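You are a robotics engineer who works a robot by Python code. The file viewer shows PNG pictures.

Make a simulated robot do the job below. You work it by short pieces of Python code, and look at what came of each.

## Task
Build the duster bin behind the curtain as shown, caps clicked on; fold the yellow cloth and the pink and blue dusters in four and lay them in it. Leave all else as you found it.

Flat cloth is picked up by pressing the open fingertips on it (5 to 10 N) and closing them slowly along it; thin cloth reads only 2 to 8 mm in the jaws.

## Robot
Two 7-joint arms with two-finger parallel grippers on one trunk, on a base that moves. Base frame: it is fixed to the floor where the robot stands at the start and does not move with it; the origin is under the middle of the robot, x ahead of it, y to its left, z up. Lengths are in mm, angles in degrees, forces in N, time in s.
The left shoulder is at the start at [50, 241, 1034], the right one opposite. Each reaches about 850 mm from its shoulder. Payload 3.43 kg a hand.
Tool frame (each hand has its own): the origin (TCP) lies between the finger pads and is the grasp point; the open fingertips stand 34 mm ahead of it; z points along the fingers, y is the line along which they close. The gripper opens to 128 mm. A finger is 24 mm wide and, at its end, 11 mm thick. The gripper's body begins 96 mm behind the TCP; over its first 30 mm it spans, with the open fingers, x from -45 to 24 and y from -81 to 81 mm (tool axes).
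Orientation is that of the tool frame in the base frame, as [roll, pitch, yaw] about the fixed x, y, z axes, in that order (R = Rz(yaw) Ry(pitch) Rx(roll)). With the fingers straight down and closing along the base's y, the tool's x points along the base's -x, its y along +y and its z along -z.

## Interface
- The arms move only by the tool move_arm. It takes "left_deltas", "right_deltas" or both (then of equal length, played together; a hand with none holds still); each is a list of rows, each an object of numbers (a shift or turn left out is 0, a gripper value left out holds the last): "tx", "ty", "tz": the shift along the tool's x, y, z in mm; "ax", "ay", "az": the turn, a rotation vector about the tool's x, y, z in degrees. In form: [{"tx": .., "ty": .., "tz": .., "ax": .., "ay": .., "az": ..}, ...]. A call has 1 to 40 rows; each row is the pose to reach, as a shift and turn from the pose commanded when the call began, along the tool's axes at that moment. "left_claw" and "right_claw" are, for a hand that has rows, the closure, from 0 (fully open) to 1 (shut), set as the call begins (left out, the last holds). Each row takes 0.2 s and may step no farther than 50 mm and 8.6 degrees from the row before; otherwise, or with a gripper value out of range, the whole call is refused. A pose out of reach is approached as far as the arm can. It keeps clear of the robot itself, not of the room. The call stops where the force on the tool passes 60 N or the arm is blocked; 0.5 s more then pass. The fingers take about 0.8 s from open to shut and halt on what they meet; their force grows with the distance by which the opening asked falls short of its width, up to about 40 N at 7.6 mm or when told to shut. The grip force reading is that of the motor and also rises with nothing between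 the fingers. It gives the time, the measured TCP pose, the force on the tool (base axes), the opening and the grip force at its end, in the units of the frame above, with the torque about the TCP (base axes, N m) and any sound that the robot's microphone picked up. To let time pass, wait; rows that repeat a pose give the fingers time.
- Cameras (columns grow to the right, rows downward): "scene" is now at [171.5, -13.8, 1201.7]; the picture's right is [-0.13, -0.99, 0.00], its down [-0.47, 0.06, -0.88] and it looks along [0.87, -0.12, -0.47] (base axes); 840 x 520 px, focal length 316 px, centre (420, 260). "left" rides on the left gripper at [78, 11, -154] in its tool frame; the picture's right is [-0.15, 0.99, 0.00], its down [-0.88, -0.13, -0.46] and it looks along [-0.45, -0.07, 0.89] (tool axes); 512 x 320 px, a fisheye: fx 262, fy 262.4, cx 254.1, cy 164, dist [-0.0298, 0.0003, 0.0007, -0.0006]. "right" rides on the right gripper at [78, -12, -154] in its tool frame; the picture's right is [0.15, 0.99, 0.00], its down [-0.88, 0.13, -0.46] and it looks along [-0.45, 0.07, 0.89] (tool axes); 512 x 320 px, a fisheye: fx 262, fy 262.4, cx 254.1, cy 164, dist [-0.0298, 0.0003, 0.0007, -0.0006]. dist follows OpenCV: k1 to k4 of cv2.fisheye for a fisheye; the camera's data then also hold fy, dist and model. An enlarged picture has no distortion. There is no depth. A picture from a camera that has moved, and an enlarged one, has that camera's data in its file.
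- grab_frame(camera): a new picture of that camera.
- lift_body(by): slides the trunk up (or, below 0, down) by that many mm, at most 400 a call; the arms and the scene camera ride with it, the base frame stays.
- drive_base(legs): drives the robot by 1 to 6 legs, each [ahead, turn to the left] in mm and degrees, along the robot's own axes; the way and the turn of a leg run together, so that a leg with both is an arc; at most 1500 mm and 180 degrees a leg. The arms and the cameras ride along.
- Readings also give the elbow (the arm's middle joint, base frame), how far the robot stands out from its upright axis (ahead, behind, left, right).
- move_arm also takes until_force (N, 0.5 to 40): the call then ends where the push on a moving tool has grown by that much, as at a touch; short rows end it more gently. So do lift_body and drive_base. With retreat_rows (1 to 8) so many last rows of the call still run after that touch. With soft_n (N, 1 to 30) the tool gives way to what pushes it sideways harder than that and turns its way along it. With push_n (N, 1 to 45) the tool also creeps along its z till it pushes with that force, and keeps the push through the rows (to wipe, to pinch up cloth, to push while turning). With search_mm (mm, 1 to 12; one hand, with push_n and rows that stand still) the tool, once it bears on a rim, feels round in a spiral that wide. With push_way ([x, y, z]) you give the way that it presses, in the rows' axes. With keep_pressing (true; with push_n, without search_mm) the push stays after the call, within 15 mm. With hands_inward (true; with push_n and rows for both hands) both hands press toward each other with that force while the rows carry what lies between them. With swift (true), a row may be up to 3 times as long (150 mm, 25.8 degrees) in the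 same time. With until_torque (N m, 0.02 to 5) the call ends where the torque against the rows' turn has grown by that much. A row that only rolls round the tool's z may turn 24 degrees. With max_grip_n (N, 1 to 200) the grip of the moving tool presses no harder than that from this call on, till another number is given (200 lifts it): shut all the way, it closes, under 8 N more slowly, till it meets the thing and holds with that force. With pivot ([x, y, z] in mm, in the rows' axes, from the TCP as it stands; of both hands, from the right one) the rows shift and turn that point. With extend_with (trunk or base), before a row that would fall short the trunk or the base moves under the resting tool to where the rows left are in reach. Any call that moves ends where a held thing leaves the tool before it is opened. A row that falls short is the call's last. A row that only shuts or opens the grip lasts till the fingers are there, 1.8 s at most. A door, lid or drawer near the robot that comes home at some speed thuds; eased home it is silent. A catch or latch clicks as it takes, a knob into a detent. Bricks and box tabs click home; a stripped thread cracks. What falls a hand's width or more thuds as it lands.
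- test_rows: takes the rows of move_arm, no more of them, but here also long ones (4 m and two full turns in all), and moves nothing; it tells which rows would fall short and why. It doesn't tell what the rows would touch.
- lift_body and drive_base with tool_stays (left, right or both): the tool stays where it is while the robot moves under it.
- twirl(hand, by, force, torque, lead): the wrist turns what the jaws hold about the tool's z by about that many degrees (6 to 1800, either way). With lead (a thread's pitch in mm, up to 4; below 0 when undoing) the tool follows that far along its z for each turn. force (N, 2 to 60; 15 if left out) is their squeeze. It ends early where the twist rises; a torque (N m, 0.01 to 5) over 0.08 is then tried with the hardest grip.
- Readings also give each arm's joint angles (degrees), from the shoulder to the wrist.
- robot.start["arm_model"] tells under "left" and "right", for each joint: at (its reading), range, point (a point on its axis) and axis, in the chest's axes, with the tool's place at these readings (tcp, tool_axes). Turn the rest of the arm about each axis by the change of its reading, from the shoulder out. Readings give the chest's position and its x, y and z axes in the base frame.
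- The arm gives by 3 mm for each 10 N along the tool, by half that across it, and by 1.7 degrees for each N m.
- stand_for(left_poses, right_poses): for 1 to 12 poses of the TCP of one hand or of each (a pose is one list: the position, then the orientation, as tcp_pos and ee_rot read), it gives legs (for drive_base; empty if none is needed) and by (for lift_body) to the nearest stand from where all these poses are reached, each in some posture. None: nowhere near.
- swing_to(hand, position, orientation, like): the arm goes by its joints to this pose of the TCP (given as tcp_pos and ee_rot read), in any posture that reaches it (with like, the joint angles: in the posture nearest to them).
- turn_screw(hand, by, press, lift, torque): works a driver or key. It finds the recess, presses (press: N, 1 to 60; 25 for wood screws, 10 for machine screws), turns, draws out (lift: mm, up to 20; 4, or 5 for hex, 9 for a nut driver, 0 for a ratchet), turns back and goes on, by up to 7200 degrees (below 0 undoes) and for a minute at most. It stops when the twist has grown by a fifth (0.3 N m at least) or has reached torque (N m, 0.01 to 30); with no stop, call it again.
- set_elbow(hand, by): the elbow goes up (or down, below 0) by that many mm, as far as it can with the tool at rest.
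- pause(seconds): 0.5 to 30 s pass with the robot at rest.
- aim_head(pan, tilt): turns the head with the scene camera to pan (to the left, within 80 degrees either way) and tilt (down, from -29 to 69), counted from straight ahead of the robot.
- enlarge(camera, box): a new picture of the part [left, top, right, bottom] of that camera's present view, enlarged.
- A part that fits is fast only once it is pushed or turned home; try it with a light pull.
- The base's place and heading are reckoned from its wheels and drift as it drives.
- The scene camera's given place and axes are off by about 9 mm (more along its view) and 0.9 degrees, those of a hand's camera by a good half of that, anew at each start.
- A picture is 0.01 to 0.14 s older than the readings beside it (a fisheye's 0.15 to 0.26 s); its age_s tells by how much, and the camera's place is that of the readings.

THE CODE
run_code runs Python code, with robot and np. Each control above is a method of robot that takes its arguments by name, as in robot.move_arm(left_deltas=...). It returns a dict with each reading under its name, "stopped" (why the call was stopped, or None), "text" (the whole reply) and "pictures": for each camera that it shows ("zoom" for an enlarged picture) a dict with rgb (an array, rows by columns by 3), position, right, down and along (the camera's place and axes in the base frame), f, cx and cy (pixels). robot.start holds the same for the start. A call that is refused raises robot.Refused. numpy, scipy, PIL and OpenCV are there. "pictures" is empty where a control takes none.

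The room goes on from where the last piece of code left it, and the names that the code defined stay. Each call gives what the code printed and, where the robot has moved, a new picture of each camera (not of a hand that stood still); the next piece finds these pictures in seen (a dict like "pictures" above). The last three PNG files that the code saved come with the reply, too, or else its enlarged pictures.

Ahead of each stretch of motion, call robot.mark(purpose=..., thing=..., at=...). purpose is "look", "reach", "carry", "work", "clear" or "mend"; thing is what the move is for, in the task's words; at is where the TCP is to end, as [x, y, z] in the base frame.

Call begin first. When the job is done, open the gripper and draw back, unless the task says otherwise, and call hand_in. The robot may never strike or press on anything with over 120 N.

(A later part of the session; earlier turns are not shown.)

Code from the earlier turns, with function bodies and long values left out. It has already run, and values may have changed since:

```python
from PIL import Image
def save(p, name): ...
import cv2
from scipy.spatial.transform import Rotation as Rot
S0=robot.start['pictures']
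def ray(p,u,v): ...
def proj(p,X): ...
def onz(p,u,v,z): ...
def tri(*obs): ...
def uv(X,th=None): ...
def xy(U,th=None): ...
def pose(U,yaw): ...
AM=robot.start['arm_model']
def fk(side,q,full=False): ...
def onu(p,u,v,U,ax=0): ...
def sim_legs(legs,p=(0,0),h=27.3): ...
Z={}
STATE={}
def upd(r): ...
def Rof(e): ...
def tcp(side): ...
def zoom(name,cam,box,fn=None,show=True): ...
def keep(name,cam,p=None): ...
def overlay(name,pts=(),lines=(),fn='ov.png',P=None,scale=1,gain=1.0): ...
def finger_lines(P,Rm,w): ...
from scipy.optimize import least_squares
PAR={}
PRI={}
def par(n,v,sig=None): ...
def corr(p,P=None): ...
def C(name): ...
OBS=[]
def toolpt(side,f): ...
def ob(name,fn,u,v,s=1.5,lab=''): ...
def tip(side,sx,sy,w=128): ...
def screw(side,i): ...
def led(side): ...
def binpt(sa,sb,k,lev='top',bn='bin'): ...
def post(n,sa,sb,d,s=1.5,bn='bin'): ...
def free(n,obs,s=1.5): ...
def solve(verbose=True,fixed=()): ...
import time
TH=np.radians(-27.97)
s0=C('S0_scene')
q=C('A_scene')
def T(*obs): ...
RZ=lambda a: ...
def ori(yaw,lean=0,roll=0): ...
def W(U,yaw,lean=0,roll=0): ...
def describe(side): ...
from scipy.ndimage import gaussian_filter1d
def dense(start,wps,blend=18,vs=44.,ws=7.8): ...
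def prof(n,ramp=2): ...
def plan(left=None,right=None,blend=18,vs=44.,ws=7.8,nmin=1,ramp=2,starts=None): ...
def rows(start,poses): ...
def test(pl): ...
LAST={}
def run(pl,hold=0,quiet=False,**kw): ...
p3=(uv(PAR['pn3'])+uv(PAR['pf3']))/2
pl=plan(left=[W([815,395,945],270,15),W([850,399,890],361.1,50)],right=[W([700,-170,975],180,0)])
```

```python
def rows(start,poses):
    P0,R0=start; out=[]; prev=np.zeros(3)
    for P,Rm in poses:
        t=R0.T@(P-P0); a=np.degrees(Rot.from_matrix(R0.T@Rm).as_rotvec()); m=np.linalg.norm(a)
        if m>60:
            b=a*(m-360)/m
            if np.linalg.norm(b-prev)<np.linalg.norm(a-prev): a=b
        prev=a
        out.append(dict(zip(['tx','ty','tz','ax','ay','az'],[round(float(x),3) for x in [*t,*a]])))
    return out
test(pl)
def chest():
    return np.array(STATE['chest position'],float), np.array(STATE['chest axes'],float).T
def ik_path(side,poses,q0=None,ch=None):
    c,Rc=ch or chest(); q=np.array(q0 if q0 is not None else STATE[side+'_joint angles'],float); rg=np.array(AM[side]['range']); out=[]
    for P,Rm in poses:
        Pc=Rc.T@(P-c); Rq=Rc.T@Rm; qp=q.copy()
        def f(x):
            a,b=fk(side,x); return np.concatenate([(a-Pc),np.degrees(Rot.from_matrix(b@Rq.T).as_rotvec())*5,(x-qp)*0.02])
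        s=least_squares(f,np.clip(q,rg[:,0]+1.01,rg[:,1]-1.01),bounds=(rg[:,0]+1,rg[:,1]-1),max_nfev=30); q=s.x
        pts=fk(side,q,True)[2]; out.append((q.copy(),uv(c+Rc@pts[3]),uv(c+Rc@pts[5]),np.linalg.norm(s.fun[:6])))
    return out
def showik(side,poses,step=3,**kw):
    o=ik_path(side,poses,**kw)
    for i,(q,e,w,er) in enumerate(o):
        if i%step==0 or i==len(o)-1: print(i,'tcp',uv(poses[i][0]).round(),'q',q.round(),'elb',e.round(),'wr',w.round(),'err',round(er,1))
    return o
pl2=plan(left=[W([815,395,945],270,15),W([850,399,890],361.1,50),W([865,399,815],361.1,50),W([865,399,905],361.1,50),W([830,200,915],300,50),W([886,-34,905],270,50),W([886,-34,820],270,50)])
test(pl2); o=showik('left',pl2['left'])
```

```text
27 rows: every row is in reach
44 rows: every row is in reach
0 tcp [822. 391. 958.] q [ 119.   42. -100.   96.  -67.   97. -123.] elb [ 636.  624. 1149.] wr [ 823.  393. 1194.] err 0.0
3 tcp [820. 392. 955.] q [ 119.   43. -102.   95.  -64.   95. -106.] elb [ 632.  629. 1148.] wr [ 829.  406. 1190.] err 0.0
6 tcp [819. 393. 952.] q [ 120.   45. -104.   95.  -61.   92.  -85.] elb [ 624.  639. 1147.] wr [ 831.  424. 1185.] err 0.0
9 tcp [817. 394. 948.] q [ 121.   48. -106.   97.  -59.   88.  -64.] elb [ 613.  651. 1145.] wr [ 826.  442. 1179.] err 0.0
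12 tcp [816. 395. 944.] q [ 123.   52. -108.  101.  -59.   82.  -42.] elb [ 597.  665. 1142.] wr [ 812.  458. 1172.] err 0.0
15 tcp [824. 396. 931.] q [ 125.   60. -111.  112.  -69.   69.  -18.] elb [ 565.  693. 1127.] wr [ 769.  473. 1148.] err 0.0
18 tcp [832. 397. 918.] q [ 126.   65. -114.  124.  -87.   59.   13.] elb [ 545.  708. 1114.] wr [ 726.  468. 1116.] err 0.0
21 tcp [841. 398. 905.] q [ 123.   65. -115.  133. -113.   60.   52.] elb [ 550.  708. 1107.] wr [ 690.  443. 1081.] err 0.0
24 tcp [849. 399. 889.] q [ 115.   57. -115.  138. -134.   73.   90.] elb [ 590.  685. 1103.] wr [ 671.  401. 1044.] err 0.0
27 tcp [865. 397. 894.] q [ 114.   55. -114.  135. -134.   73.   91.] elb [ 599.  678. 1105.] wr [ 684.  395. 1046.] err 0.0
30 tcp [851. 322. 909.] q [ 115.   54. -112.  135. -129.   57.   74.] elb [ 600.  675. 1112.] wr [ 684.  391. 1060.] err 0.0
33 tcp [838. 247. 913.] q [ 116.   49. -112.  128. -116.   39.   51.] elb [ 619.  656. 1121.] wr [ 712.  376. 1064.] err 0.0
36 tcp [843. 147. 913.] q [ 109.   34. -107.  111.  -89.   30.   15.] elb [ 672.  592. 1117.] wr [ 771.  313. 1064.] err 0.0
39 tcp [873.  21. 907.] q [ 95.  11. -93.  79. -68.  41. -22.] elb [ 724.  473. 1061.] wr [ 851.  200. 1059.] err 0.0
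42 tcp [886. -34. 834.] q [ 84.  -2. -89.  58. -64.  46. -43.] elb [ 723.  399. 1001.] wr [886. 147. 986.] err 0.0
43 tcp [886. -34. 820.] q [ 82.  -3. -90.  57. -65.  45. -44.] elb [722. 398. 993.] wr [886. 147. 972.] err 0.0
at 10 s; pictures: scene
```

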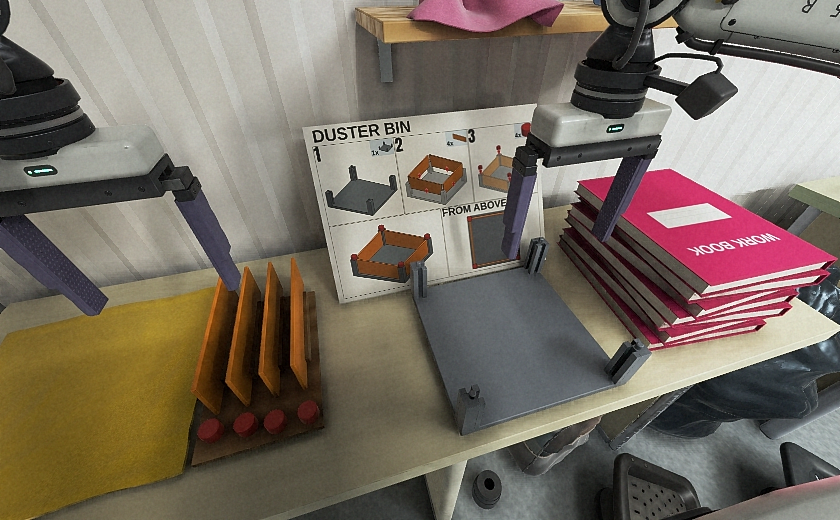

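```python
claw=lambda w: float(np.clip(1-w/128.,0,1))
robot.mark(purpose='reach', thing='first wall panel of the duster bin', at=list(xy([865,399,815])))
pl=plan(left=[W([822,395,935],270,15),W([858,399,878],361.2,50)],right=[W([700,-170,975],180,0)])
r=run(pl,left_claw=claw(20),right_claw=claw(20))
for c in ['scene','left','right']: keep('B_'+c,c)
def panel_lines(c,yaw,Lh=109.5,H=68,t=3):
    # c: uv of the middle of the top edge
    a=np.array([np.cos(np.radians(yaw)),np.sin(np.radians(yaw)),0]); n=np.array([-a[1],a[0],0]); Ls=[]
    for s in(-1,1):
        k=[np.array(c)+a*x+n*s*t+[0,0,z] for x,z in[(-Lh,0),(Lh,0),(Lh,-H),(-Lh,-H)]]
        Ls+=[(xy(k[i]),xy(k[(i+1)%4])) for i in range(4)]
    return Ls
def zoom_at(name,cam,U,half,show=True,asp=None):
    p=Z.get('cur_'+cam) or keep('cur_'+cam,cam)
    u,v=proj(corr(p),xy(np.array(U,float))); hy=half*(520/840 if cam=='scene' else 1)
    H_,W_=p['rgb'].shape[:2]
    box=[max(0,u-half),max(0,v-hy),min(W_,u+half),min(H_,v+hy)]
    return zoom(name,cam,box,show=show)
def fresh():
    for c in ['scene','left','right']: keep('cur_'+c,c)
fresh()
zoom_at('b_l1','left',[880,370,815],90)
overlay('b_l1',P=C('b_l1'),pts=[PAR[f'pf{i}'] for i in range(4)]+[PAR[f'pn{i}'] for i in range(4)],lines=finger_lines(*tcp('left'),STATE['left_gripper_width']),fn='b_l1.png',gain=1.4,scale=2)
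```

```text
t 16.3 n 27 stopped: None ["left joints allow a turn about the tool's z of: [280.0, -90.0]", "right joints allow a turn about the tool's z of: [310.0, -30.0]"]
   left uv=[858.1 398.5 878.3] yaw=1.2 lean=50.3 roll=0.0 F=[-0.7 -0.6 -0.5] M=[0.1, -0.0, 0.24] w=19.8 g=0.1 elbow=[ 602.1  676.4 1103. ] q=[113.4, 54.7, -116.8, 136.6, -138.4, 73.3, 95.4]
   right uv=[ 700.1 -170.   975.5] yaw=-179.9 lean=-0.2 roll=-0.1 F=[ 1.5  2.9 -0.5] M=[-0.58, 0.29, -0.03] w=20.5 g=0.0 elbow=[ 479.4 -342.1 1098. ] q=[132.9, 75.3, -103.4, 115.0, -67.6, 110.5, -138.4]
at 16 s; pictures: scene, right, left, b_l1.png
```

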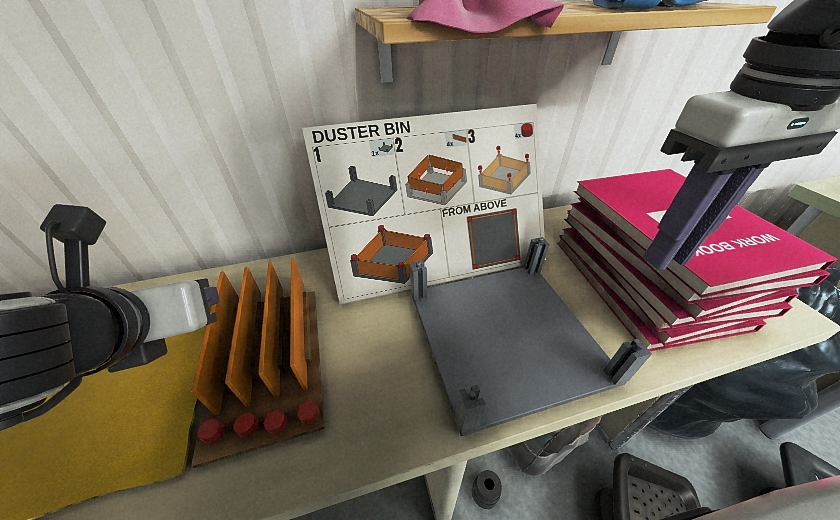

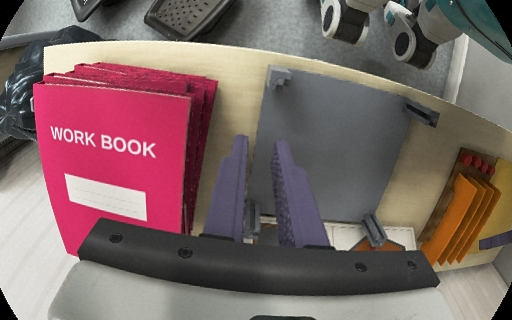

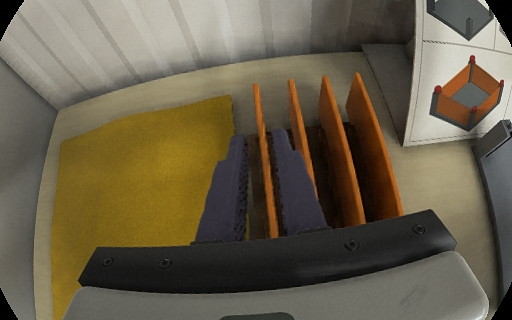

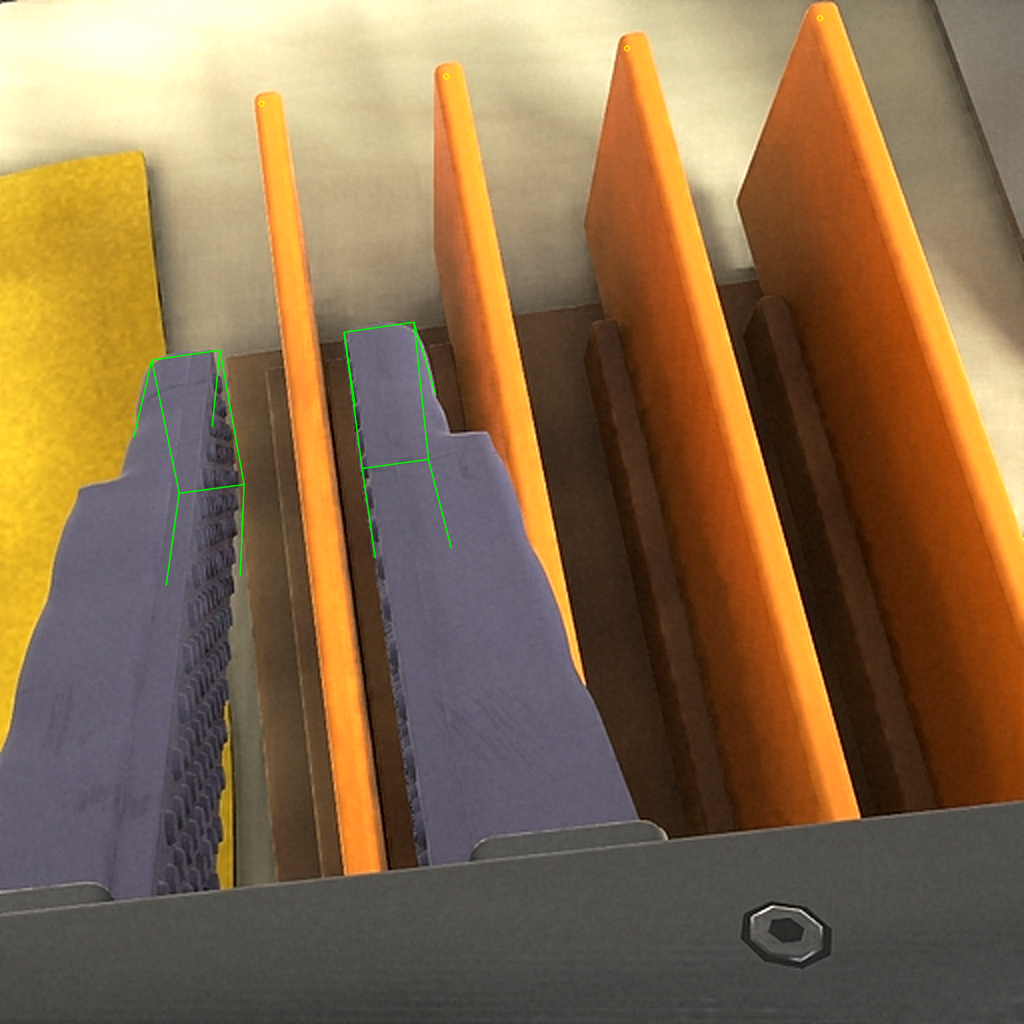

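```python
def bin_lines(bn='bin',posts=((1,1),(1,-1),(-1,1),(-1,-1))):
    Ls=[]
    for sa,sb in posts:
        g=lambda k,l='top': binpt(sa,sb,k,l,bn)(PAR)
        for a,b in [('O','A1'),('A1','A2'),('O','B1'),('B1','B2'),('I','I1'),('I','I2')]: Ls.append((g(a),g(b)))
    return Ls
def bin_pts(bn='bin'):
    return [binpt(sa,sb,k,'top',bn)(PAR) for sa in(1,-1) for sb in(1,-1) for k in['O','A1','A2','B1','B2','I','I1','I2','pin']]+[binpt(sa,sb,'I','bot',bn)(PAR) for sa in(1,-1) for sb in(1,-1)]
zoom_at('b_lBL','left',[886,80,810],32,show=False); zoom_at('b_rFR','right',[656,-150,815],25,show=False); zoom_at('b_rBL','right',[886,80,810],30,show=False);  zoom_at('b_rFL','right',[656,80,810],28,show=False)
def montage(names,fn='m.png',gain=1.5,pts=(),lines=(),scale=1):
    ims=[]
    for n in names:
        overlay(n,P=C(n),pts=pts,lines=lines,fn='/tmp/_t.png',gain=gain,scale=scale); ims.append(np.array(Image.open('/tmp/_t.png')))
    h=max(i.shape[0] for i in ims); ims=[np.pad(i,((0,h-i.shape[0]),(0,0),(0,0))) for i in ims]
    Image.fromarray(np.hstack(ims)).save(fn)
montage(['b_lBL','b_rFR'],'m1.png',pts=bin_pts()); montage(['b_rBL','b_rFL'],'m2.png',pts=bin_pts())
```

```text
at 16 s; pictures: m1.png, _t.png, m2.png
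```

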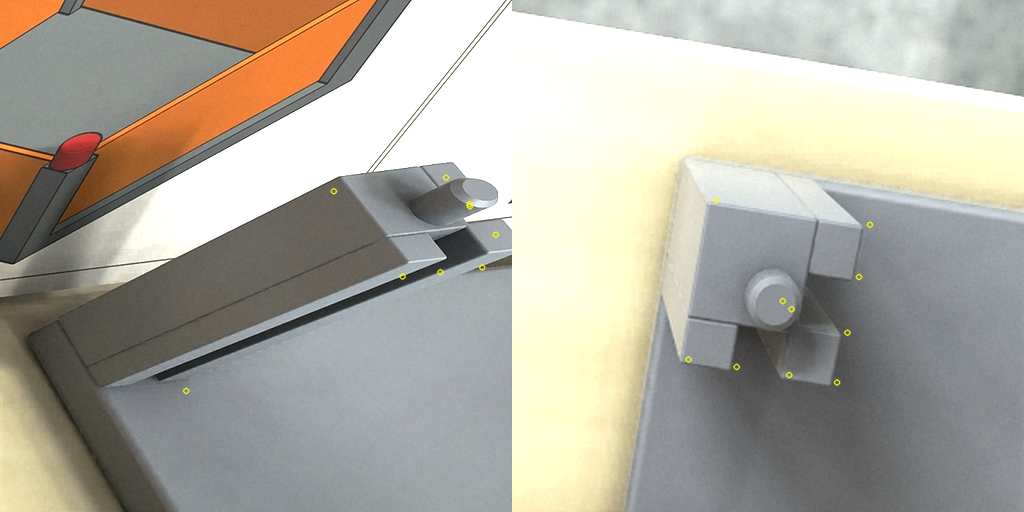

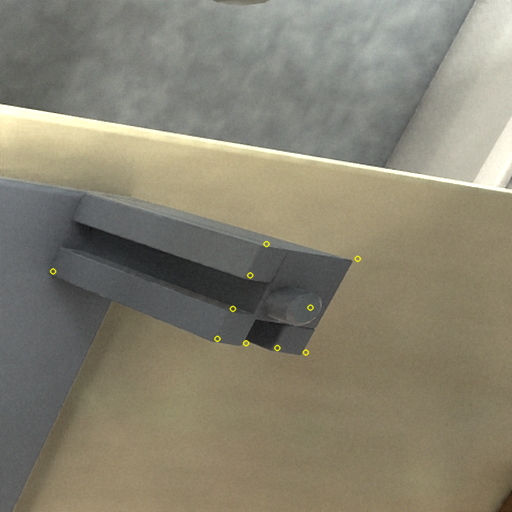

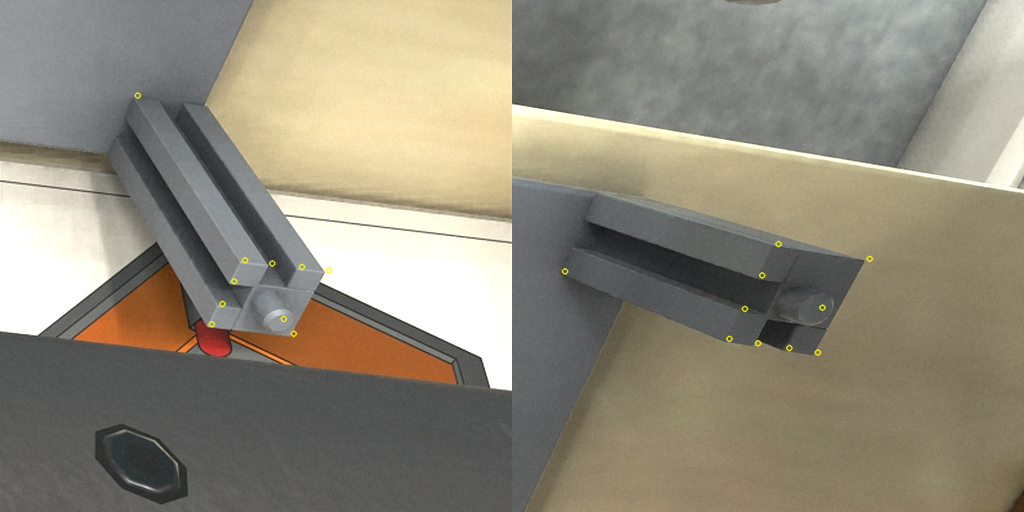

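```python
def pk(p): return p.get('pk')
for n,p in Z.items():
    if n[:2] in('a_','A_','b_','B_'): p['pk']=n[0].lower()
def tooltrue(p,side,P=None):
    P=PAR if P is None else P
    T0,R0=p['tools'][side]; d=P.get(f"{p.get('pk')}@{side}")
    T1=T0+P['off_'+side]
    if d is None: return T1,R0
    return T1+d[:3], Rot.from_rotvec(np.radians(d[3:])).as_matrix()@R0
def corr(p,P=None):
    P=PAR if P is None else P
    c=p['cam']; A=np.array([p['right'],p['down'],p['along']],float).T
    U,_,Vt=np.linalg.svd(A); A=U@Vt
    q=dict(p); pos=np.array(p['position'])+A@P[c+'_t']
    A2=A@Rot.from_rotvec(np.radians(P[c+'_r'])).as_matrix()
    if c!='scene' and 'tools' in p:
        T0,R0=p['tools'][c]; T1,R1=tooltrue(p,c,P); D=R1@R0.T
        pos=T1+D@(pos-T0); A2=D@A2
    q['position']=pos; q['right'],q['down'],q['along']=A2.T
    return q
def toolpt(side,f):
    def g(P,p):
        T1,R1=tooltrue(p,side,P); return T1+R1@np.array(f(P))
    return g
def posepar(k,side): par(f'{k}@{side}',np.zeros(6),[.5,.5,.5,.1,.1,.1])
for k in 'ab':
    for s in('left','right'): posepar(k,s)
# rebuild tool features with the new toolpt
old=OBS[:]; OBS[:]=[o for o in old if o[5] not in('tip','screw','led')]
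for n,side,sx,sy,u,v,s in [('a_rF1','right',1,-1,356,150,3),('a_rF1','right',-1,-1,354,324,3),('a_rF2','right',1,1,156,125,3),('a_rF2','right',-1,1,105,282,4),
    ('a_sRF','right',1,-1,625,374,2),('a_sRF','right',1,1,147,469,2),
    ('a_lF1','left',1,-1,337,152,3),('a_lF1','left',-1,-1,388,320,3),('a_lF2','left',1,1,126,156,3),('a_lF2','left',-1,1,126,319,3),
    ('a_sLF','left',1,1,164,427,2),('a_sLF','left',-1,1,204,361,2),('a_sLF','left',1,-1,709,327,2)]:
    ob(n,tip(side,sx,sy),u,v,s,'tip')
for i,(u,v) in enumerate([(105,489),(298,510),(735,559),(903,577)]): ob('a_rS',screw('right',i),u/2,v/2,0.7,'screw')
for i,(u,v) in enumerate([(107,561),(274,543),(716,497),(913,476)]): ob('a_lS',screw('left',i),u/2,v/2,0.7,'screw')
for i,(u,v) in zip([3,2,1,0],[(204,330),(316,316),(575,281),(677,268)]): ob('a_sRS',screw('right',i),u,v,1.2,'screw')
for i,(u,v) in zip([2,1,0],[(92,318),(455,274),(595,257)]): ob('a_sLS',screw('left',i),u,v,1.2,'screw')
ob('a_rS',led('right'),614/2,738/2,.7,'led'); ob('a_lS',led('left'),557/2,712/2,.7,'led'); ob('a_sRS',led('right'),472,178,1.2,'led'); ob('a_sLS',led('left'),125,185,1.2,'led')
post('b_lBL',1,1,dict(O=(342,176),B1=(453,162),A1=(409,262),A2=(446,258),I1=(487,254),pin=(477,191),A1_=(104,387)),2.5)
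post('b_rFR',-1,-1,dict(O=(708-512,204),B1=(862-512,227),B2=(853-512,279),I2=(839-512,334),I=(830-512,385),I1=(781-512,377),A2=(729-512,369),A1=(681-512,361),pin=(775-512,304)),2.5)
post('b_rBL',1,1,dict(O=(289,336),A1=(324,272),A2=(298,269),I1=(266,264),I=(240,261),I2=(228,283),B2=(218,305),B1=(206,326),pin=(278,320),I_=(131,97)),2.5)
post('b_rFL',-1,1,dict(O=(352,261),A1=(300,354),A2=(273,349),I1=(241,345),pin=(305,309)),2.5)
for i,(u,v) in zip([3,2,1,0],[(268,98),(449,68),(632,38),(823,8)]): ob('b_l1',(lambda n:lambda P,p:P[n])(f'pf{i}'),u/2,v/2,1.5,f'pf{i}')
OBS[:]=[o for o in OBS if not(o[0]=='a_lT' and o[5]=='pn3')]
ob('a_lP3',lambda P,p:P['pn3'],170,135,4,'pn3')
SD=solve()
for k in ['pn0','pf0','pn1','pf1','pn2','pf2','pn3','pf3']: print(k,uv(PAR[k]))
print(uv([*PAR['bin'][:2],0]))
```

```text
rms 0.44
scene_t [-5.05, -0.09, -19.53] +- [0.79, 0.79, 1.01]
scene_r [0.39, -0.65, 0.31] +- [0.07, 0.07, 0.06]
left_t [-3.02, -1.09, -5.44] +- [0.16, 0.43, 0.68]
left_r [-0.01, -0.57, 0.28] +- [0.1, 0.06, 0.08]
right_t [-4.56, -3.37, -8.8] +- [0.17, 0.41, 0.68]
right_r [0.56, -0.11, -0.07] +- [0.09, 0.07, 0.07]
pad [11.82, 0.79, 33.77] +- [0.14, 0.2, 0.47]
screw [23.51, 29.23, 53.26, -105.13] +- [0.31, 0.1, 0.16, 0.62]
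led [24.96, 6.54, -129.18] +- [0.37, 0.11, 0.64]
off_left [-0.24, 0.07, -0.01] +- [0.57, 0.57, 0.51]
off_right [0.23, -0.13, -0.02] +- [0.57, 0.57, 0.51]
bin [665.21, -393.03, -27.94] +- [0.61, 0.63, 0.08]
bdim [126.88, 126.71, 23.52, 7.6, 831.52, 762.07, 7.63] +- [0.27, 0.25, 0.1, 0.09, 0.83, 0.93, 0.24]
cap0 [767.4, -94.73, 772.15] +- [0.86, 0.85, 1.29]
cap1 [785.71, -57.59, 772.07] +- [0.9, 0.89, 1.33]
cap2 [809.18, -28.44, 772.55] +- [0.94, 0.92, 1.33]
cap3 [832.16, 6.27, 772.93] +- [1.02, 1.0, 1.38]
pn0 [802.85, -106.88, 824.84] +- [0.84, 0.81, 1.13]
pn1 [819.77, -72.67, 824.86] +- [0.87, 0.84, 1.14]
pn2 [836.67, -38.79, 824.61] +- [0.92, 0.89, 1.18]
pn3 [854.22, -5.01, 824.79] +- [0.86, 0.86, 1.15]
pf0 [994.69, -204.64, 826.96] +- [1.05, 0.91, 1.18]
pf1 [1012.74, -170.86, 826.14] +- [1.14, 0.87, 1.22]
pf2 [1029.54, -136.98, 826.49] +- [1.23, 0.85, 1.27]
pf3 [1047.13, -102.87, 826.24] +- [1.34, 0.89, 1.36]
yNR [815.25, 49.21, 751.6] +- [1.13, 1.15, 1.65]
trNR [743.05, -100.95, 751.99] +- [1.01, 1.01, 1.66]
a@left [0.01, -0.5, 0.17, -0.02, 0.03, 0.09] +- [0.45, 0.49, 0.43, 0.07, 0.08, 0.08]
a@right [0.11, -0.49, 0.07, -0.04, 0.01, -0.02] +- [0.36, 0.41, 0.39, 0.07, 0.08, 0.07]
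b@left [-0.18, 0.57, -0.18, 0.1, -0.01, -0.11] +- [0.46, 0.53, 0.46, 0.1, 0.09, 0.1]
b@right [0.05, 0.38, -0.08, 0.03, 0.01, 0.0] +- [0.4, 0.43, 0.43, 0.08, 0.08, 0.07]
pn0 [759.2 282.2 824.8]
pf0 [974.5 285.8 827. ]
pn1 [758.1 320.3 824.9]
pf1 [974.6 324.1 826.1]
pn2 [757.1 358.1 824.6]
pf2 [973.5 361.9 826.5]
pn3 [756.8 396.2 824.8]
pf3 [973.1 400.3 826.2]
[771.8 -35.1   0. ]
at 16 s; pictures: none, as the robot has not moved
```

```python
r=run(plan(left=[W([865,398.3,815],361.1,50)],vs=30),until_force=10)
if not r['stopped']:
    r=run({'left':[tcp('left')]},left_claw=1.0,hold=1)
    G=tcp('left'); print(STATE['left_gripper_width'])
    if 2<STATE['left_gripper_width']<9:
        robot.mark(purpose='carry', thing='first wall panel to the back slots', at=list(xy([886,-35,820])))
        r=run(plan(left=[W([865,398.3,905],361.1,50),W([835,330,912],335,50),W([825,200,912],295,50),W([870,20,908],270,50),W([886.9,-35.1,902],270,50)],blend=14))
fresh()
```

```text
t 19.2 n 5 stopped: None ["left joints allow a turn about the tool's z of: [290.0, -120.0]"]
   left uv=[864.7 398.9 813.9] yaw=1.1 lean=49.7 roll=0.2 F=[-0.5 -0.5 -0.8] M=[0.18, -0.03, 0.28] w=19.8 g=0.0 elbow=[ 620.2  667.9 1073. ] q=[104.2, 52.3, -121.1, 133.3, -150.4, 71.2, 100.8]
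t 20.2 n 2 stopped: None ['left_mean force: [-0.82, -0.28, -1.62]', 'right_mean force: [1.74, 1.16, 0.15]', "left joints allow a turn about the tool's z of: [290.0, -120.0]"]
   left uv=[864.7 398.7 814.9] yaw=1.1 lean=49.7 roll=0.2 F=[-0.8 -0.6 -0.7] M=[0.19, 0.11, 0.17] w=5.3 g=39.6 elbow=[ 619.7  668.8 1073. ] q=[104.3, 52.4, -121.1, 133.3, -150.2, 71.1, 100.6]
5.3
t 24.4 n 18 stopped: None ["left joints allow a turn about the tool's z of: [130.0, -250.0]"]
   left uv=[886.8 -35.3 902.9] yaw=-89.9 lean=50.1 roll=0.1 F=[-2.7 -3.2 -1.4] M=[0.32, -0.17, 0.21] w=5.3 g=40.1 elbow=[ 725.2  399.8 1049. ] q=[92.9, -2.2, -90.7, 58.4, -58.0, 48.2, -39.5]
at 24 s; pictures: scene, left
```

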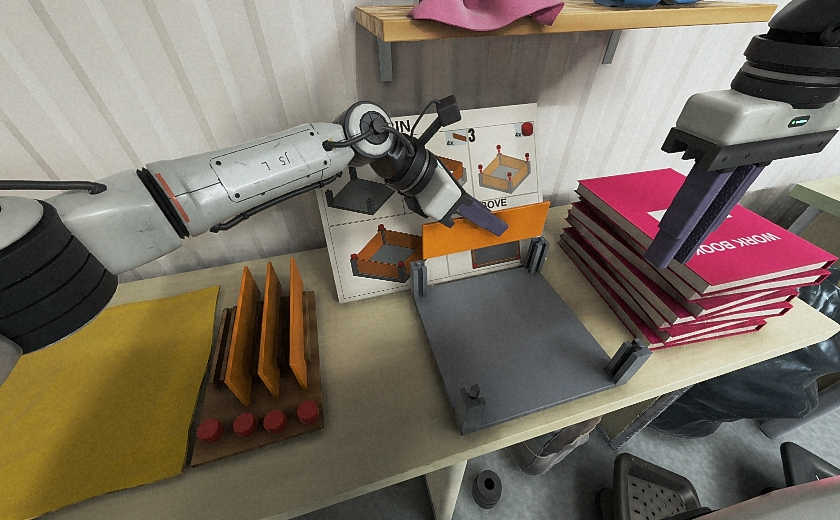

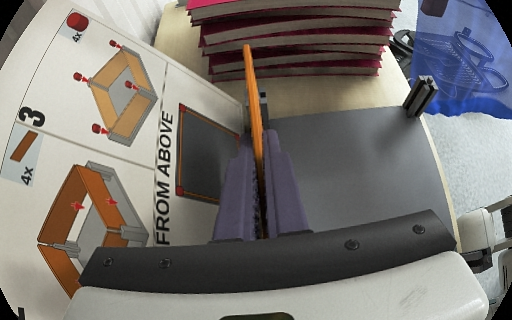

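```python
def zk(name,cam,U,half):
    p=zoom_at(name,cam,U,half,show=False); p['pk']=name.split('_')[0]; return p
for s in('left','right'): posepar('c',s)
zk('c_s1','scene',[886,-35,850],78); zk('c_l1','left',[886,-148,850],36); zk('c_r1','right',[886,80,840],26)
PL=panel_lines([886.8,-35.3,913.4],90.1)
def overlay(name,pts=(),lines=(),fn='ov.png',P=None,scale=1,gain=1.0):
    p=P if P is not None else C(name)
    im=np.clip(np.array(p['rgb'],float)*gain,0,255).astype(np.uint8).copy()
    if scale!=1: im=cv2.resize(im,None,fx=scale,fy=scale,interpolation=cv2.INTER_CUBIC)
    f=lambda X: tuple(np.round(np.clip(proj(p,X)*scale-0.5,-2e4,2e4)*16).astype(int).tolist())
    for a,b in lines:
        n=8 if p.get('dist') is not None else 1
        for i in range(n):
            cv2.line(im,f(np.array(a)+(np.array(b)-a)*i/n),f(np.array(a)+(np.array(b)-a)*(i+1)/n),(0,255,0),1,cv2.LINE_AA,4)
    for X in pts: cv2.circle(im,f(X),32,(255,255,0),1,cv2.LINE_AA,4)
    if fn: Image.fromarray(im).save(fn)
    return im
def montage(names,fn='m.png',gain=1.3,pts=(),lines=(),scale=1):
    ims=[overlay(n,pts=pts,lines=lines,fn=None,gain=gain,scale=scale) for n in names]
    h=max(i.shape[0] for i in ims); ims=[np.pad(i,((0,h-i.shape[0]),(0,0),(0,0))) for i in ims]
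    Image.fromarray(np.hstack(ims)).save(fn)
montage(['c_s1'],'m1.png',pts=bin_pts(),lines=PL,scale=2); montage(['c_l1','c_r1'],'m2.png',pts=bin_pts(),lines=PL,scale=1.5)
```

```text
at 24 s; pictures: m1.png, m2.png
```

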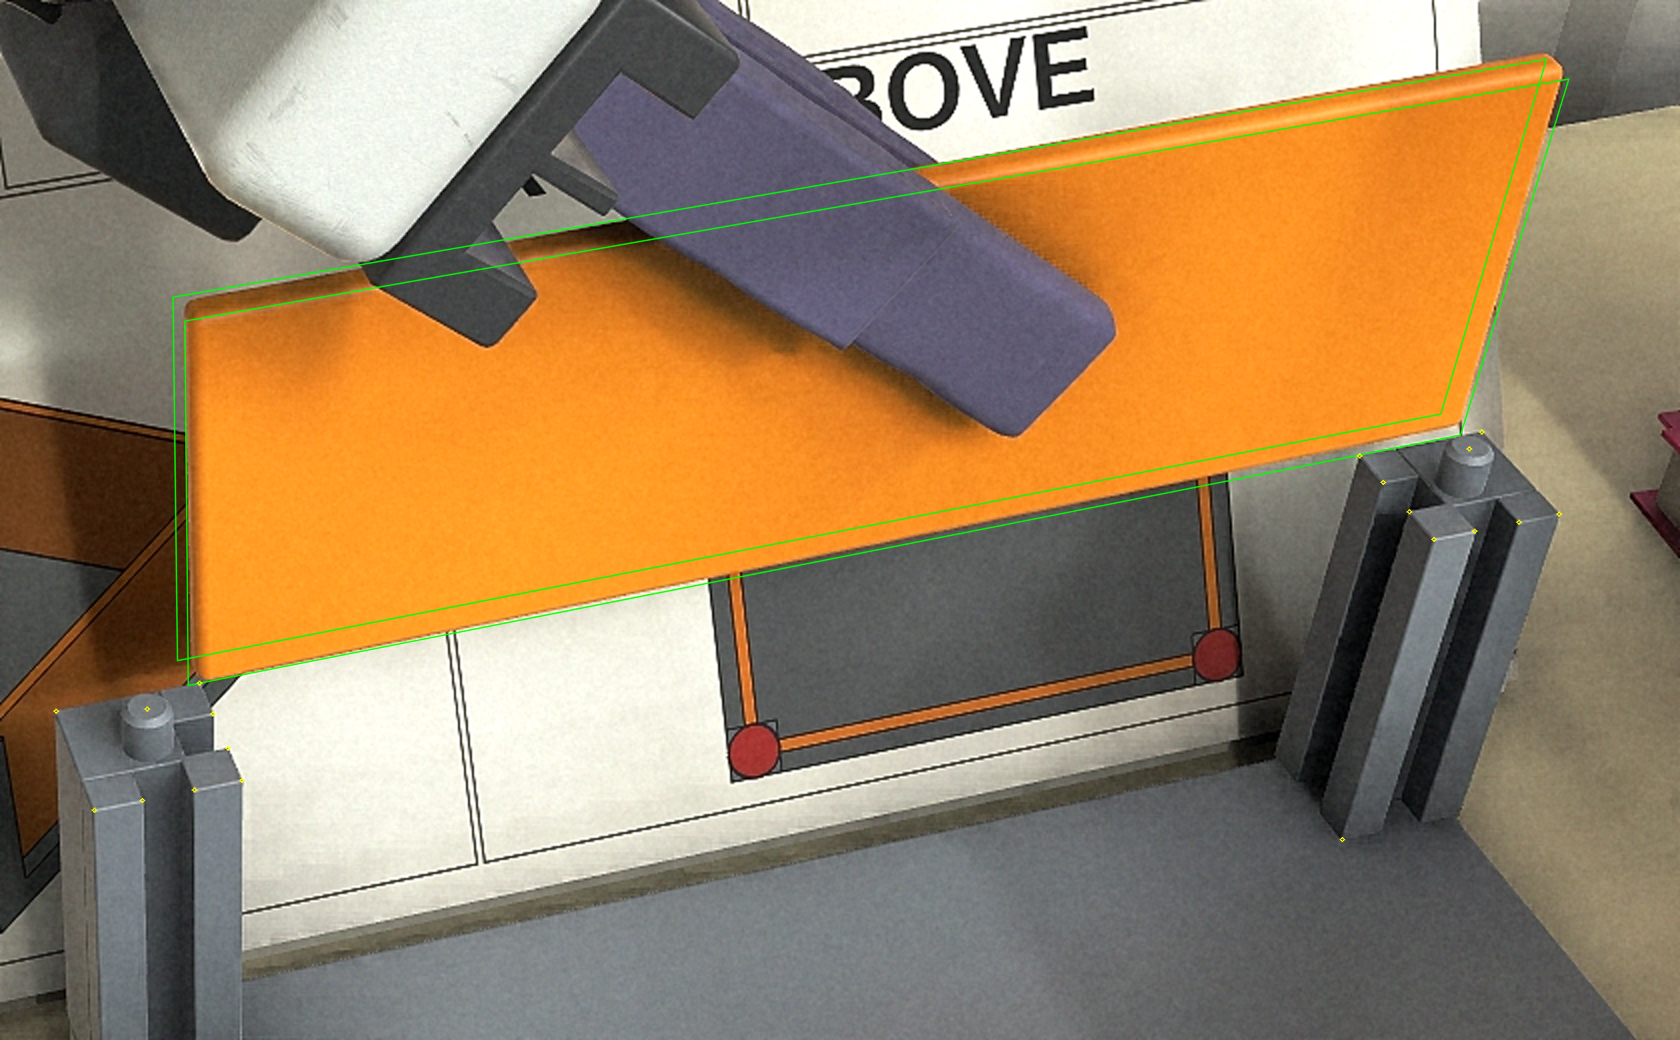

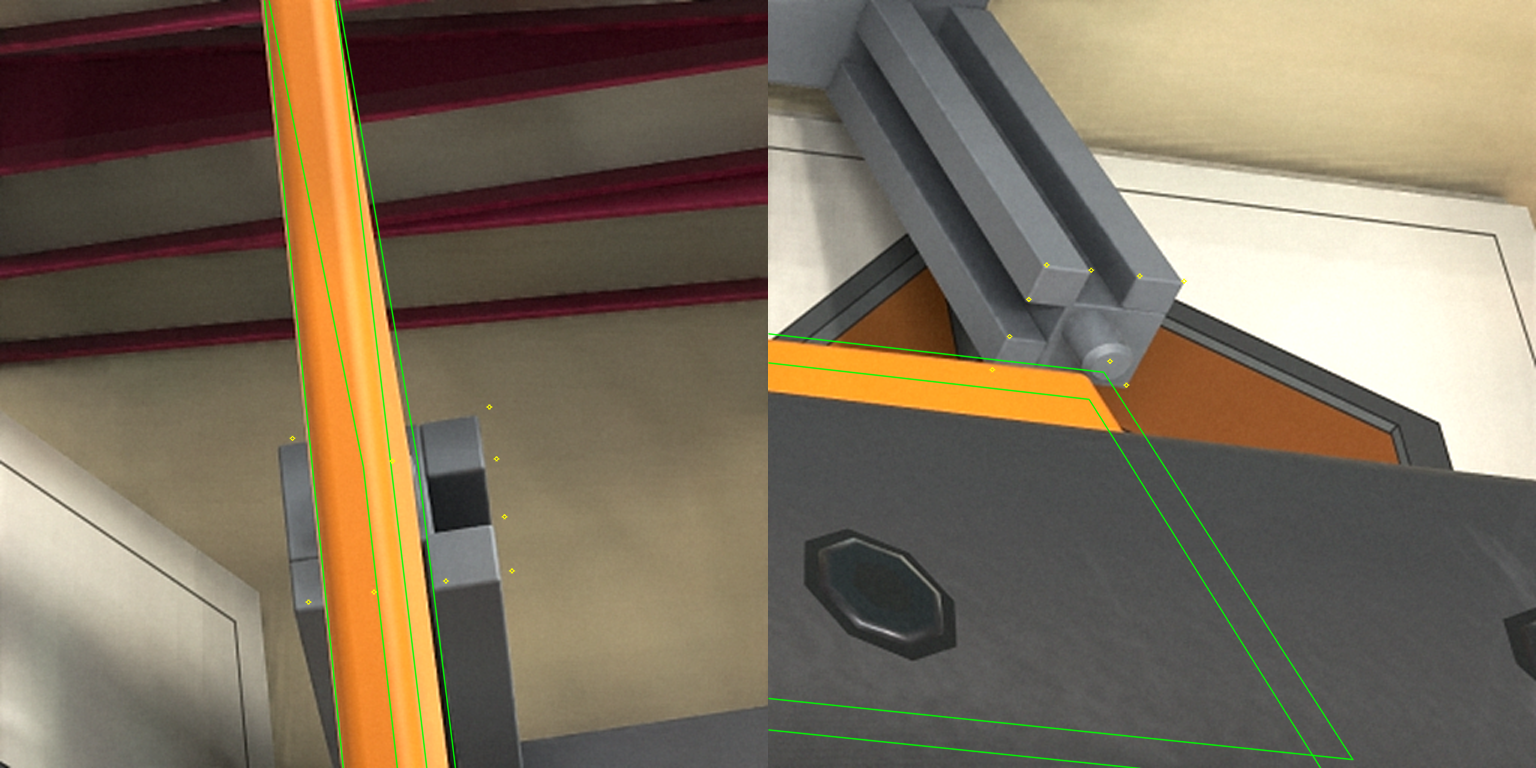

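```python
from scipy.spatial import ConvexHull
EXTRA=[]
par('pdim',[109,67.5,3,1.3],[2,2,0.1,0.5])
def panel_frame(P,p,side,key,lean):
    T1,R1=tooltrue(p,side,P); d=P[key]
    # panel axes in tool frame: a (long), n (normal = tool y), up
    M=Rot.from_euler('y',-lean,degrees=True).as_matrix()@Rot.from_rotvec(np.radians(d[3:])).as_matrix()
    return T1+R1@M@d[:3], R1@M   # origin = middle of top edge, axes x long, y normal, z down
def panel_corners(P,p,side,key,lean,shrink=True):
    o,A=panel_frame(P,p,side,key,lean); Lh,H,t,r=P['pdim']; r=r if shrink else 0
    return np.array([o+A@[sx*(Lh-r),sy*(t-r),z] for sx in(-1,1) for sy in(-1,1) for z in(r,H-r)])
def hull_dist(q,Xs,pix,r):
    D=Xs-q['position']; dep=D@q['along']; U=np.stack([q['cx']+q['f']*(D@q['right'])/dep,q['cy']+q['f']*(D@q['down'])/dep],1)
    h=ConvexHull(U).vertices; A=U[h]; B=U[np.roll(h,-1)]; ia=1/dep[h]; ib=1/dep[np.roll(h,-1)]
    E=B-A; t=np.clip(((pix[:,None]-A)*E).sum(2)/(E*E).sum(1),0,1); V=pix[:,None]-(A+t[...,None]*E); d=np.linalg.norm(V,axis=2)
    k=d.argmin(1); i=np.arange(len(pix)); cr=E[k,0]*V[i,k,1]-E[k,1]*V[i,k,0]
    sd=d[i,k]*np.where(cr>0,-1,1); sc=q['f']*(ia[k]*(1-t[i,k])+ib[k]*t[i,k])
    nrm=V[i,k]/np.maximum(d[i,k],1e-6)[:,None]; xy_=(pix-[q['cx'],q['cy']])/q['f']
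    sc=sc*np.sqrt(1+((nrm*xy_).sum(1))**2)
    return sd/sc-r
def orange_edges(p):
    im=cv2.GaussianBlur(np.array(p['rgb'],np.float32),(0,0),1.0); R_,G_,B_=im[...,0],im[...,1],im[...,2]
    s=(R_-B_)/(R_+B_+1); m=((s>0.42)&(G_>0.36*R_)&(G_<0.78*R_)&(R_>100)&(G_>B_*1.2)).astype(np.uint8)
    m=cv2.morphologyEx(m,cv2.MORPH_OPEN,np.ones((3,3),np.uint8))
    cs,_=cv2.findContours(cv2.resize(m,None,fx=2,fy=2,interpolation=cv2.INTER_NEAREST),cv2.RETR_EXTERNAL,cv2.CHAIN_APPROX_NONE)
    pts=(np.vstack([c[:,0] for c in cs if len(c)>200])+0.5)/2; H_,W_=m.shape
    return pts[(pts[:,0]>2)&(pts[:,0]<W_-2)&(pts[:,1]>2)&(pts[:,1]<H_-2)]
def add_panel_edges(name,side,key,lean,gate=2.2,n=80,keepf=None):
    p=Z[name]; pix=orange_edges(p)
    if keepf is not None: pix=pix[keepf(pix)]
    d=hull_dist(C(name),panel_corners(PAR,p,side,key,lean),pix,PAR['pdim'][3]); pix=pix[np.abs(d)<gate]
    pix=pix[np.linspace(0,len(pix)-1,n).astype(int)]
    EXTRA.append((name,lambda P,q: hull_dist(q,panel_corners(P,p,side,key,lean),pix,P['pdim'][3])/0.4)); return pix
def solve(verbose=True,fixed=(),only=None):
    keys=[k for k in PAR if k not in fixed and (only is None or k in only)]; sizes=[len(PAR[k]) for k in keys]
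    def unpack(x):
        P=dict(PAR); i=0
        for k,n in zip(keys,sizes): P[k]=x[i:i+n]; i+=n
        return P
    names=sorted({o[0] for o in OBS}|{e[0] for e in EXTRA})
    def res(x):
        P=unpack(x); cc={n:corr(Z[n],P) for n in names}; out=[]
        for n,fn,u,v,s,l in OBS: out+=list((proj(cc[n],fn(P,Z[n]))-[u,v])/s)
        for n,fn in EXTRA: out+=list(fn(P,cc[n]))
        for k,(m,s) in PRI.items(): out+=list((P[k]-m)/s)
        return np.array(out)
    sol=least_squares(res,np.concatenate([PAR[k] for k in keys]),loss='soft_l1',f_scale=2.0,x_scale='jac',max_nfev=10,ftol=1e-4)
    PAR.update({k:v.copy() for k,v in unpack(sol.x).items()})
    sd=np.sqrt(np.diag(np.linalg.pinv(sol.jac.T@sol.jac))); SD=unpack(sd)
    rr=sol.fun[:2*len(OBS)].reshape(-1,2)
    print('rms',np.sqrt((rr**2).mean()).round(2),[(n,np.sqrt((fn(PAR,C(n))**2).mean()).round(2)) for n,fn in EXTRA])
    for o,e in zip(OBS,rr):
        if np.abs(e).max()>2.5: print('  out',o[0],o[5],(e*o[4]).round(1))
    for k in keys:
        if verbose is True or (verbose and k in verbose): print(k,PAR[k].round(2).tolist(),'+-',SD[k].round(2).tolist())
    return SD
for n in ['c_s1','c_l1','c_r1']: Z[n]['pk']='c'
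par('pan3',[0,0,-10.5,0,0,0],[3,0.2,3,0.15,1,0.1])
post('c_l1',1,-1,{k:(u/1.5,v/1.5) for k,(u,v) in dict(O=(278,447),A1=(477,417),A2=(485,468),I1=(494,526),I=(500,579),I2=(433,589),B1=(296,610)).items()},2.5)
post('c_s1',1,1,{k:(u/2,v/2) for k,(u,v) in dict(O=(55,712),A1=(95,810),A2=(143,801),I1=(195,790),I=(243,781),I2=(229,749),B2=(213,715),pin=(147,709)).items()},1.5)
post('c_s1',1,-1,{k:(u/2,v/2) for k,(u,v) in dict(O=(1482,432),A1=(1559,514),A2=(1519,522),I1=(1475,531),I=(1434,540),I2=(1410,511),B2=(1383,482),B1=(1360,455),pin=(1469,449),I_=(1342,840)).items()},1.5)
post('c_r1',1,1,{k:((u-768)/1.5,v/1.5) for k,(u,v) in dict(A1=(1183,283),A2=(1140,277),I1=(1090,272),I=(1047,267),I2=(1029,301),B2=(1009,338),pin=(1107,361)).items()},2.5)
E={}
E['c_s1']=add_panel_edges('c_s1','left','pan3',50,n=160,keepf=lambda p:~((p[:,0]<96)&(p[:,1]>215)&(p[:,1]<400)) & ~((p[:,0]<480)&(p[:,1]<165)&(p[:,0]>100)))
E['c_l1']=add_panel_edges('c_l1','left','pan3',50)
E['c_r1']=add_panel_edges('c_r1','left','pan3',50,keepf=lambda p:(p[:,0]<245)&(p[:,1]<228+p[:,0]*0.12+np.where(p[:,0]>205,30,10)))
t0=time.time(); solve(verbose=['bin','bdim','pdim','pan3','c@left','c@right','left_t','left_r','off_left']); print(time.time()-t0)
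def to_bin(X,bn='bin'):
    t=np.radians(PAR[bn][2]); d=np.array(X)-[PAR[bn][0],PAR[bn][1],0]; return uv(d,t)
def report(name,side,key,lean):
    o,A=panel_frame(PAR,Z[name],side,key,lean); Lh,H,t,r=PAR['pdim']
    print('bottom ends in bin frame',to_bin(o+A@[Lh,0,H]).round(2).tolist(),to_bin(o+A@[-Lh,0,H]).round(2).tolist(),'top mid',to_bin(o).round(2).tolist(),'slot centre',(PAR['bdim'][:2]-PAR['bdim'][2]/2).round(2).tolist(),'slot end',(PAR['bdim'][:2]-PAR['bdim'][2]+PAR['bdim'][3]).round(2).tolist())
report('c_s1','left','pan3',50)
im=np.array(Z['c_s1']['rgb']).copy()
for u,v in E['c_s1']: cv2.circle(im,(int(u),int(v)),1,(0,255,0),-1)
Image.fromarray(im).save('m1.png')
```

```text
rms 0.42 [('c_s1', np.float64(0.68)), ('c_l1', np.float64(0.23)), ('c_r1', np.float64(1.31))]
left_t [-3.14, -1.16, -4.94] +- [0.16, 0.41, 0.57]
left_r [0.01, -0.49, 0.25] +- [0.1, 0.06, 0.07]
off_left [-0.56, 0.14, 0.02] +- [0.59, 0.53, 0.5]
bin [665.61, -393.16, -27.9] +- [0.59, 0.56, 0.07]
bdim [126.83, 126.65, 23.52, 7.6, 831.07, 761.62, 7.58] +- [0.23, 0.22, 0.09, 0.08, 0.77, 0.88, 0.2]
c@left [-0.47, 0.12, 0.11, -0.0, 0.03, -0.02] +- [0.46, 0.44, 0.47, 0.1, 0.1, 0.08]
c@right [0.1, -0.05, 0.06, -0.05, 0.01, 0.06] +- [0.47, 0.43, 0.45, 0.09, 0.08, 0.08]
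pdim [108.23, 68.59, 2.88, 1.68] +- [0.28, 0.49, 0.07, 0.46]
pan3 [-0.36, -0.14, -11.62, 0.35, 0.33, -0.06] +- [0.63, 0.14, 0.77, 0.14, 0.13, 0.07]
5.932240009307861
bottom ends in bin frame [114.29, -108.94, 846.89] [113.86, 107.51, 845.21] top mid [113.6, -0.19, 914.64] slot centre [115.07, 114.89] slot end [110.92, 110.73]
at 24 s; pictures: m1.png
```

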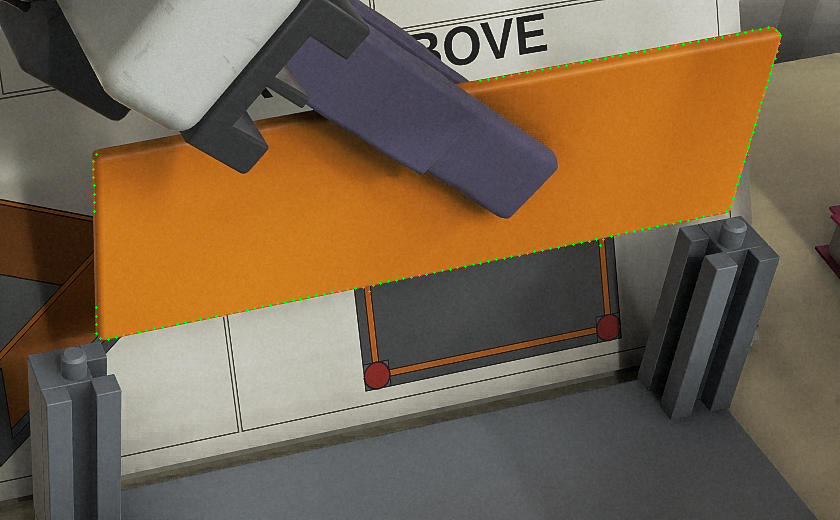

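```python
robot.mark(purpose='work', thing='slide the back panel down its slots', at=list(xy([887.8,-34.7,817])))
P,Rm=tcp('left'); Rn=ori(-89.95,49.8,0.1)
ps=[(xy([887.8,-34.7,z]),Rn) for z in [899,895,890,885,880,870,855,840,828,822,818,815.5]]
r=run({'left':ps},until_force=9)
fresh(); zoom_at('d_s1','scene',[886,-35,810],90)
```

```text
t 28.9 n 12 stopped: stopped in row 12 (left hand): the force on the tool changed by as much as was asked; the commanded pose now lies on the row's line, as far along as the tool got ["left joints allow a turn about the tool's z of: [130.0, -260.0]", "stopped in row 12 (left hand): the force on the tool changed by as much as was asked; the commanded pose now lies on the row's line, as far along as the tool got"]
   left uv=[888.3 -34.5 818.7] yaw=-89.9 lean=49.6 roll=0.2 F=[-3.7 -1.2  1.8] M=[0.35, -0.23, 0.33] w=5.3 g=40.1 elbow=[ 723.1  395.3 1005. ] q=[84.6, -3.1, -94.2, 56.3, -59.3, 43.0, -45.6]
at 29 s; pictures: scene, left, d_s1.png
```

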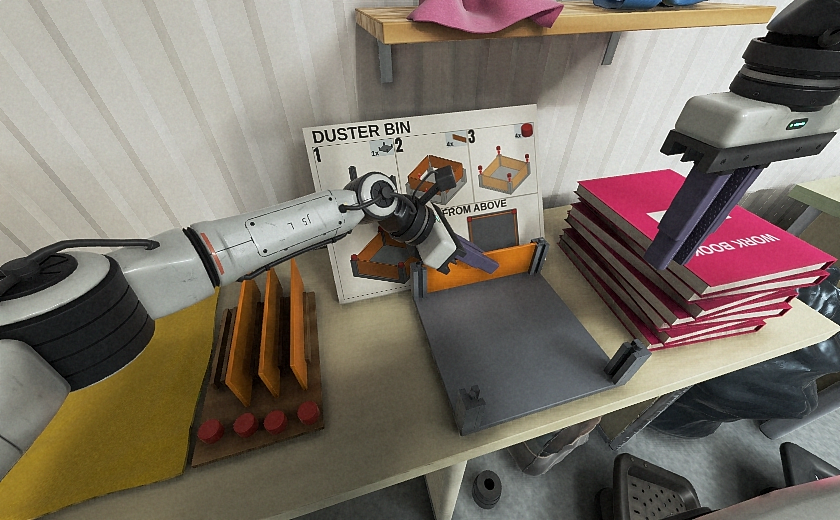

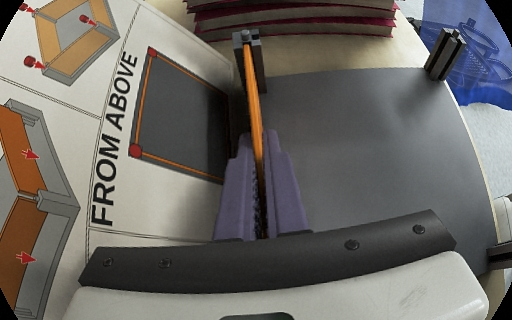

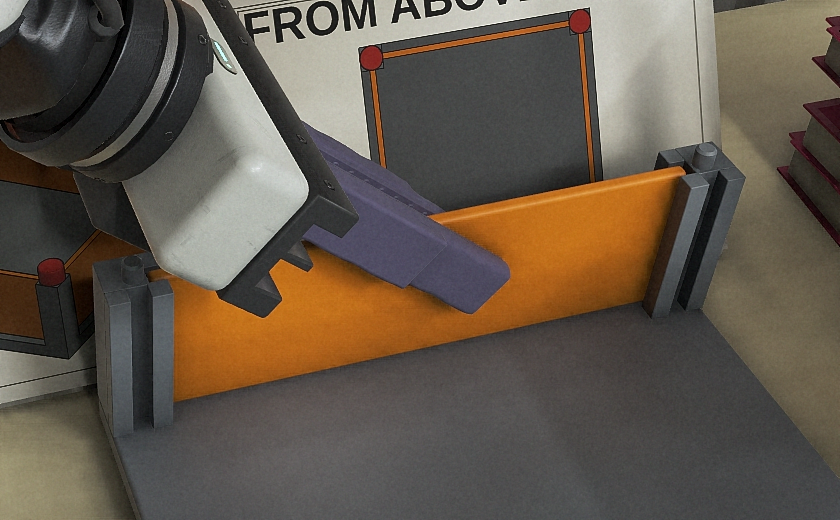

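```python
def grip(side,c,hold=0,**kw):
    return run({side:[tcp(side)]},hold=hold,**{side+'_claw':c},**kw)
def binU(a,b,z,bn='bin'):
    t=np.radians(PAR[bn][2]); return uv(np.array([PAR[bn][0],PAR[bn][1],0])+xy(np.array([a,b,z],float),t))
def binyaw(bn='bin'): return PAR[bn][2]-np.degrees(TH)
def rackpanel(i):
    a,b=uv(PAR[f'pn{i}']),uv(PAR[f'pf{i}']); return (a+b)/2,np.degrees(np.arctan2(b[1]-a[1],b[0]-a[0]))
robot.mark(purpose='clear', thing='back panel', at=list(xy([880,0,890])))
grip('left',claw(20),quiet=True)
c,yw=rackpanel(2); print(c,yw)
robot.mark(purpose='reach', thing='second wall panel', at=list(xy([c[0],c[1],820])))
r=run(plan(left=[W([888,-25,890],270,50),W([845,190,905],315,35),W([c[0],c[1],890],360+yw,15),W([c[0],c[1],858],360+yw,15)],blend=12))
if not r['stopped']:
    r=run(plan(left=[W([c[0],c[1],820],yw,15)],vs=30),until_force=10)
if not r['stopped']:
    grip('left',1.0,hold=1)
    if 3<STATE['left_gripper_width']<8:
        tgt=binU(0,114.9,903)
        robot.mark(purpose='carry', thing='second wall panel to the left slots', at=list(xy(binU(0,114.9,824))))
        r=run(plan(left=[W([c[0],c[1],912],yw,15),W([800,250,920],0,15),W([tgt[0],tgt[1],918],binyaw(),15),W([tgt[0],tgt[1],905],binyaw(),15)],blend=14))
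fresh()
```

```text
[865.4 360.  825.2] 1.0501166561334232
t 33.6 n 17 stopped: None ["left joints allow a turn about the tool's z of: [230.0, -110.0]"]
   left uv=[865.4 360.5 856.4] yaw=1.0 lean=14.7 roll=-0.2 F=[-0.3 -0.1 -0.6] M=[-0.03, -0.03, 0.21] w=20.5 g=0.1 elbow=[ 643.9  595.6 1178. ] q=[124.8, 34.6, -125.6, 106.1, -79.5, 63.5, 65.7]
t 35.6 n 3 stopped: None ["left joints allow a turn about the tool's z of: [240.0, -100.0]"]
   left uv=[865.3 359.6 819.1] yaw=0.9 lean=14.7 roll=-0.2 F=[0.5 1.2 1.2] M=[-0.17, 0.2, 0.19] w=20.5 g=0.0 elbow=[ 654.7  594.5 1159. ] q=[120.3, 34.4, -126.5, 106.8, -84.7, 60.5, 68.7]
t 36.5 n 2 stopped: None ['left_mean force: [-0.38, 1.3, -0.08]', 'right_mean force: [0.49, -0.44, 1.31]', "left joints allow a turn about the tool's z of: [240.0, -100.0]"]
   left uv=[865.  359.8 820. ] yaw=1.0 lean=15.2 roll=-0.4 F=[-1.8  0.8 -0.8] M=[-0.08, -0.25, 0.17] w=5.3 g=39.3 elbow=[ 653.7  596.2 1159. ] q=[120.6, 34.6, -126.6, 107.4, -85.2, 60.3, 69.3]
t 39.3 n 11 stopped: None ["left joints allow a turn about the tool's z of: [260.0, -80.0]"]
   left uv=[773.6  78.6 903.5] yaw=0.1 lean=14.8 roll=0.4 F=[ 0.5  0.4 -2. ] M=[-0.17, 0.18, 0.01] w=5.3 g=39.6 elbow=[ 665.2  363.5 1208. ] q=[126.0, -9.4, -108.2, 85.4, -66.2, 72.1, 88.3]
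at 39 s; pictures: scene, left
```

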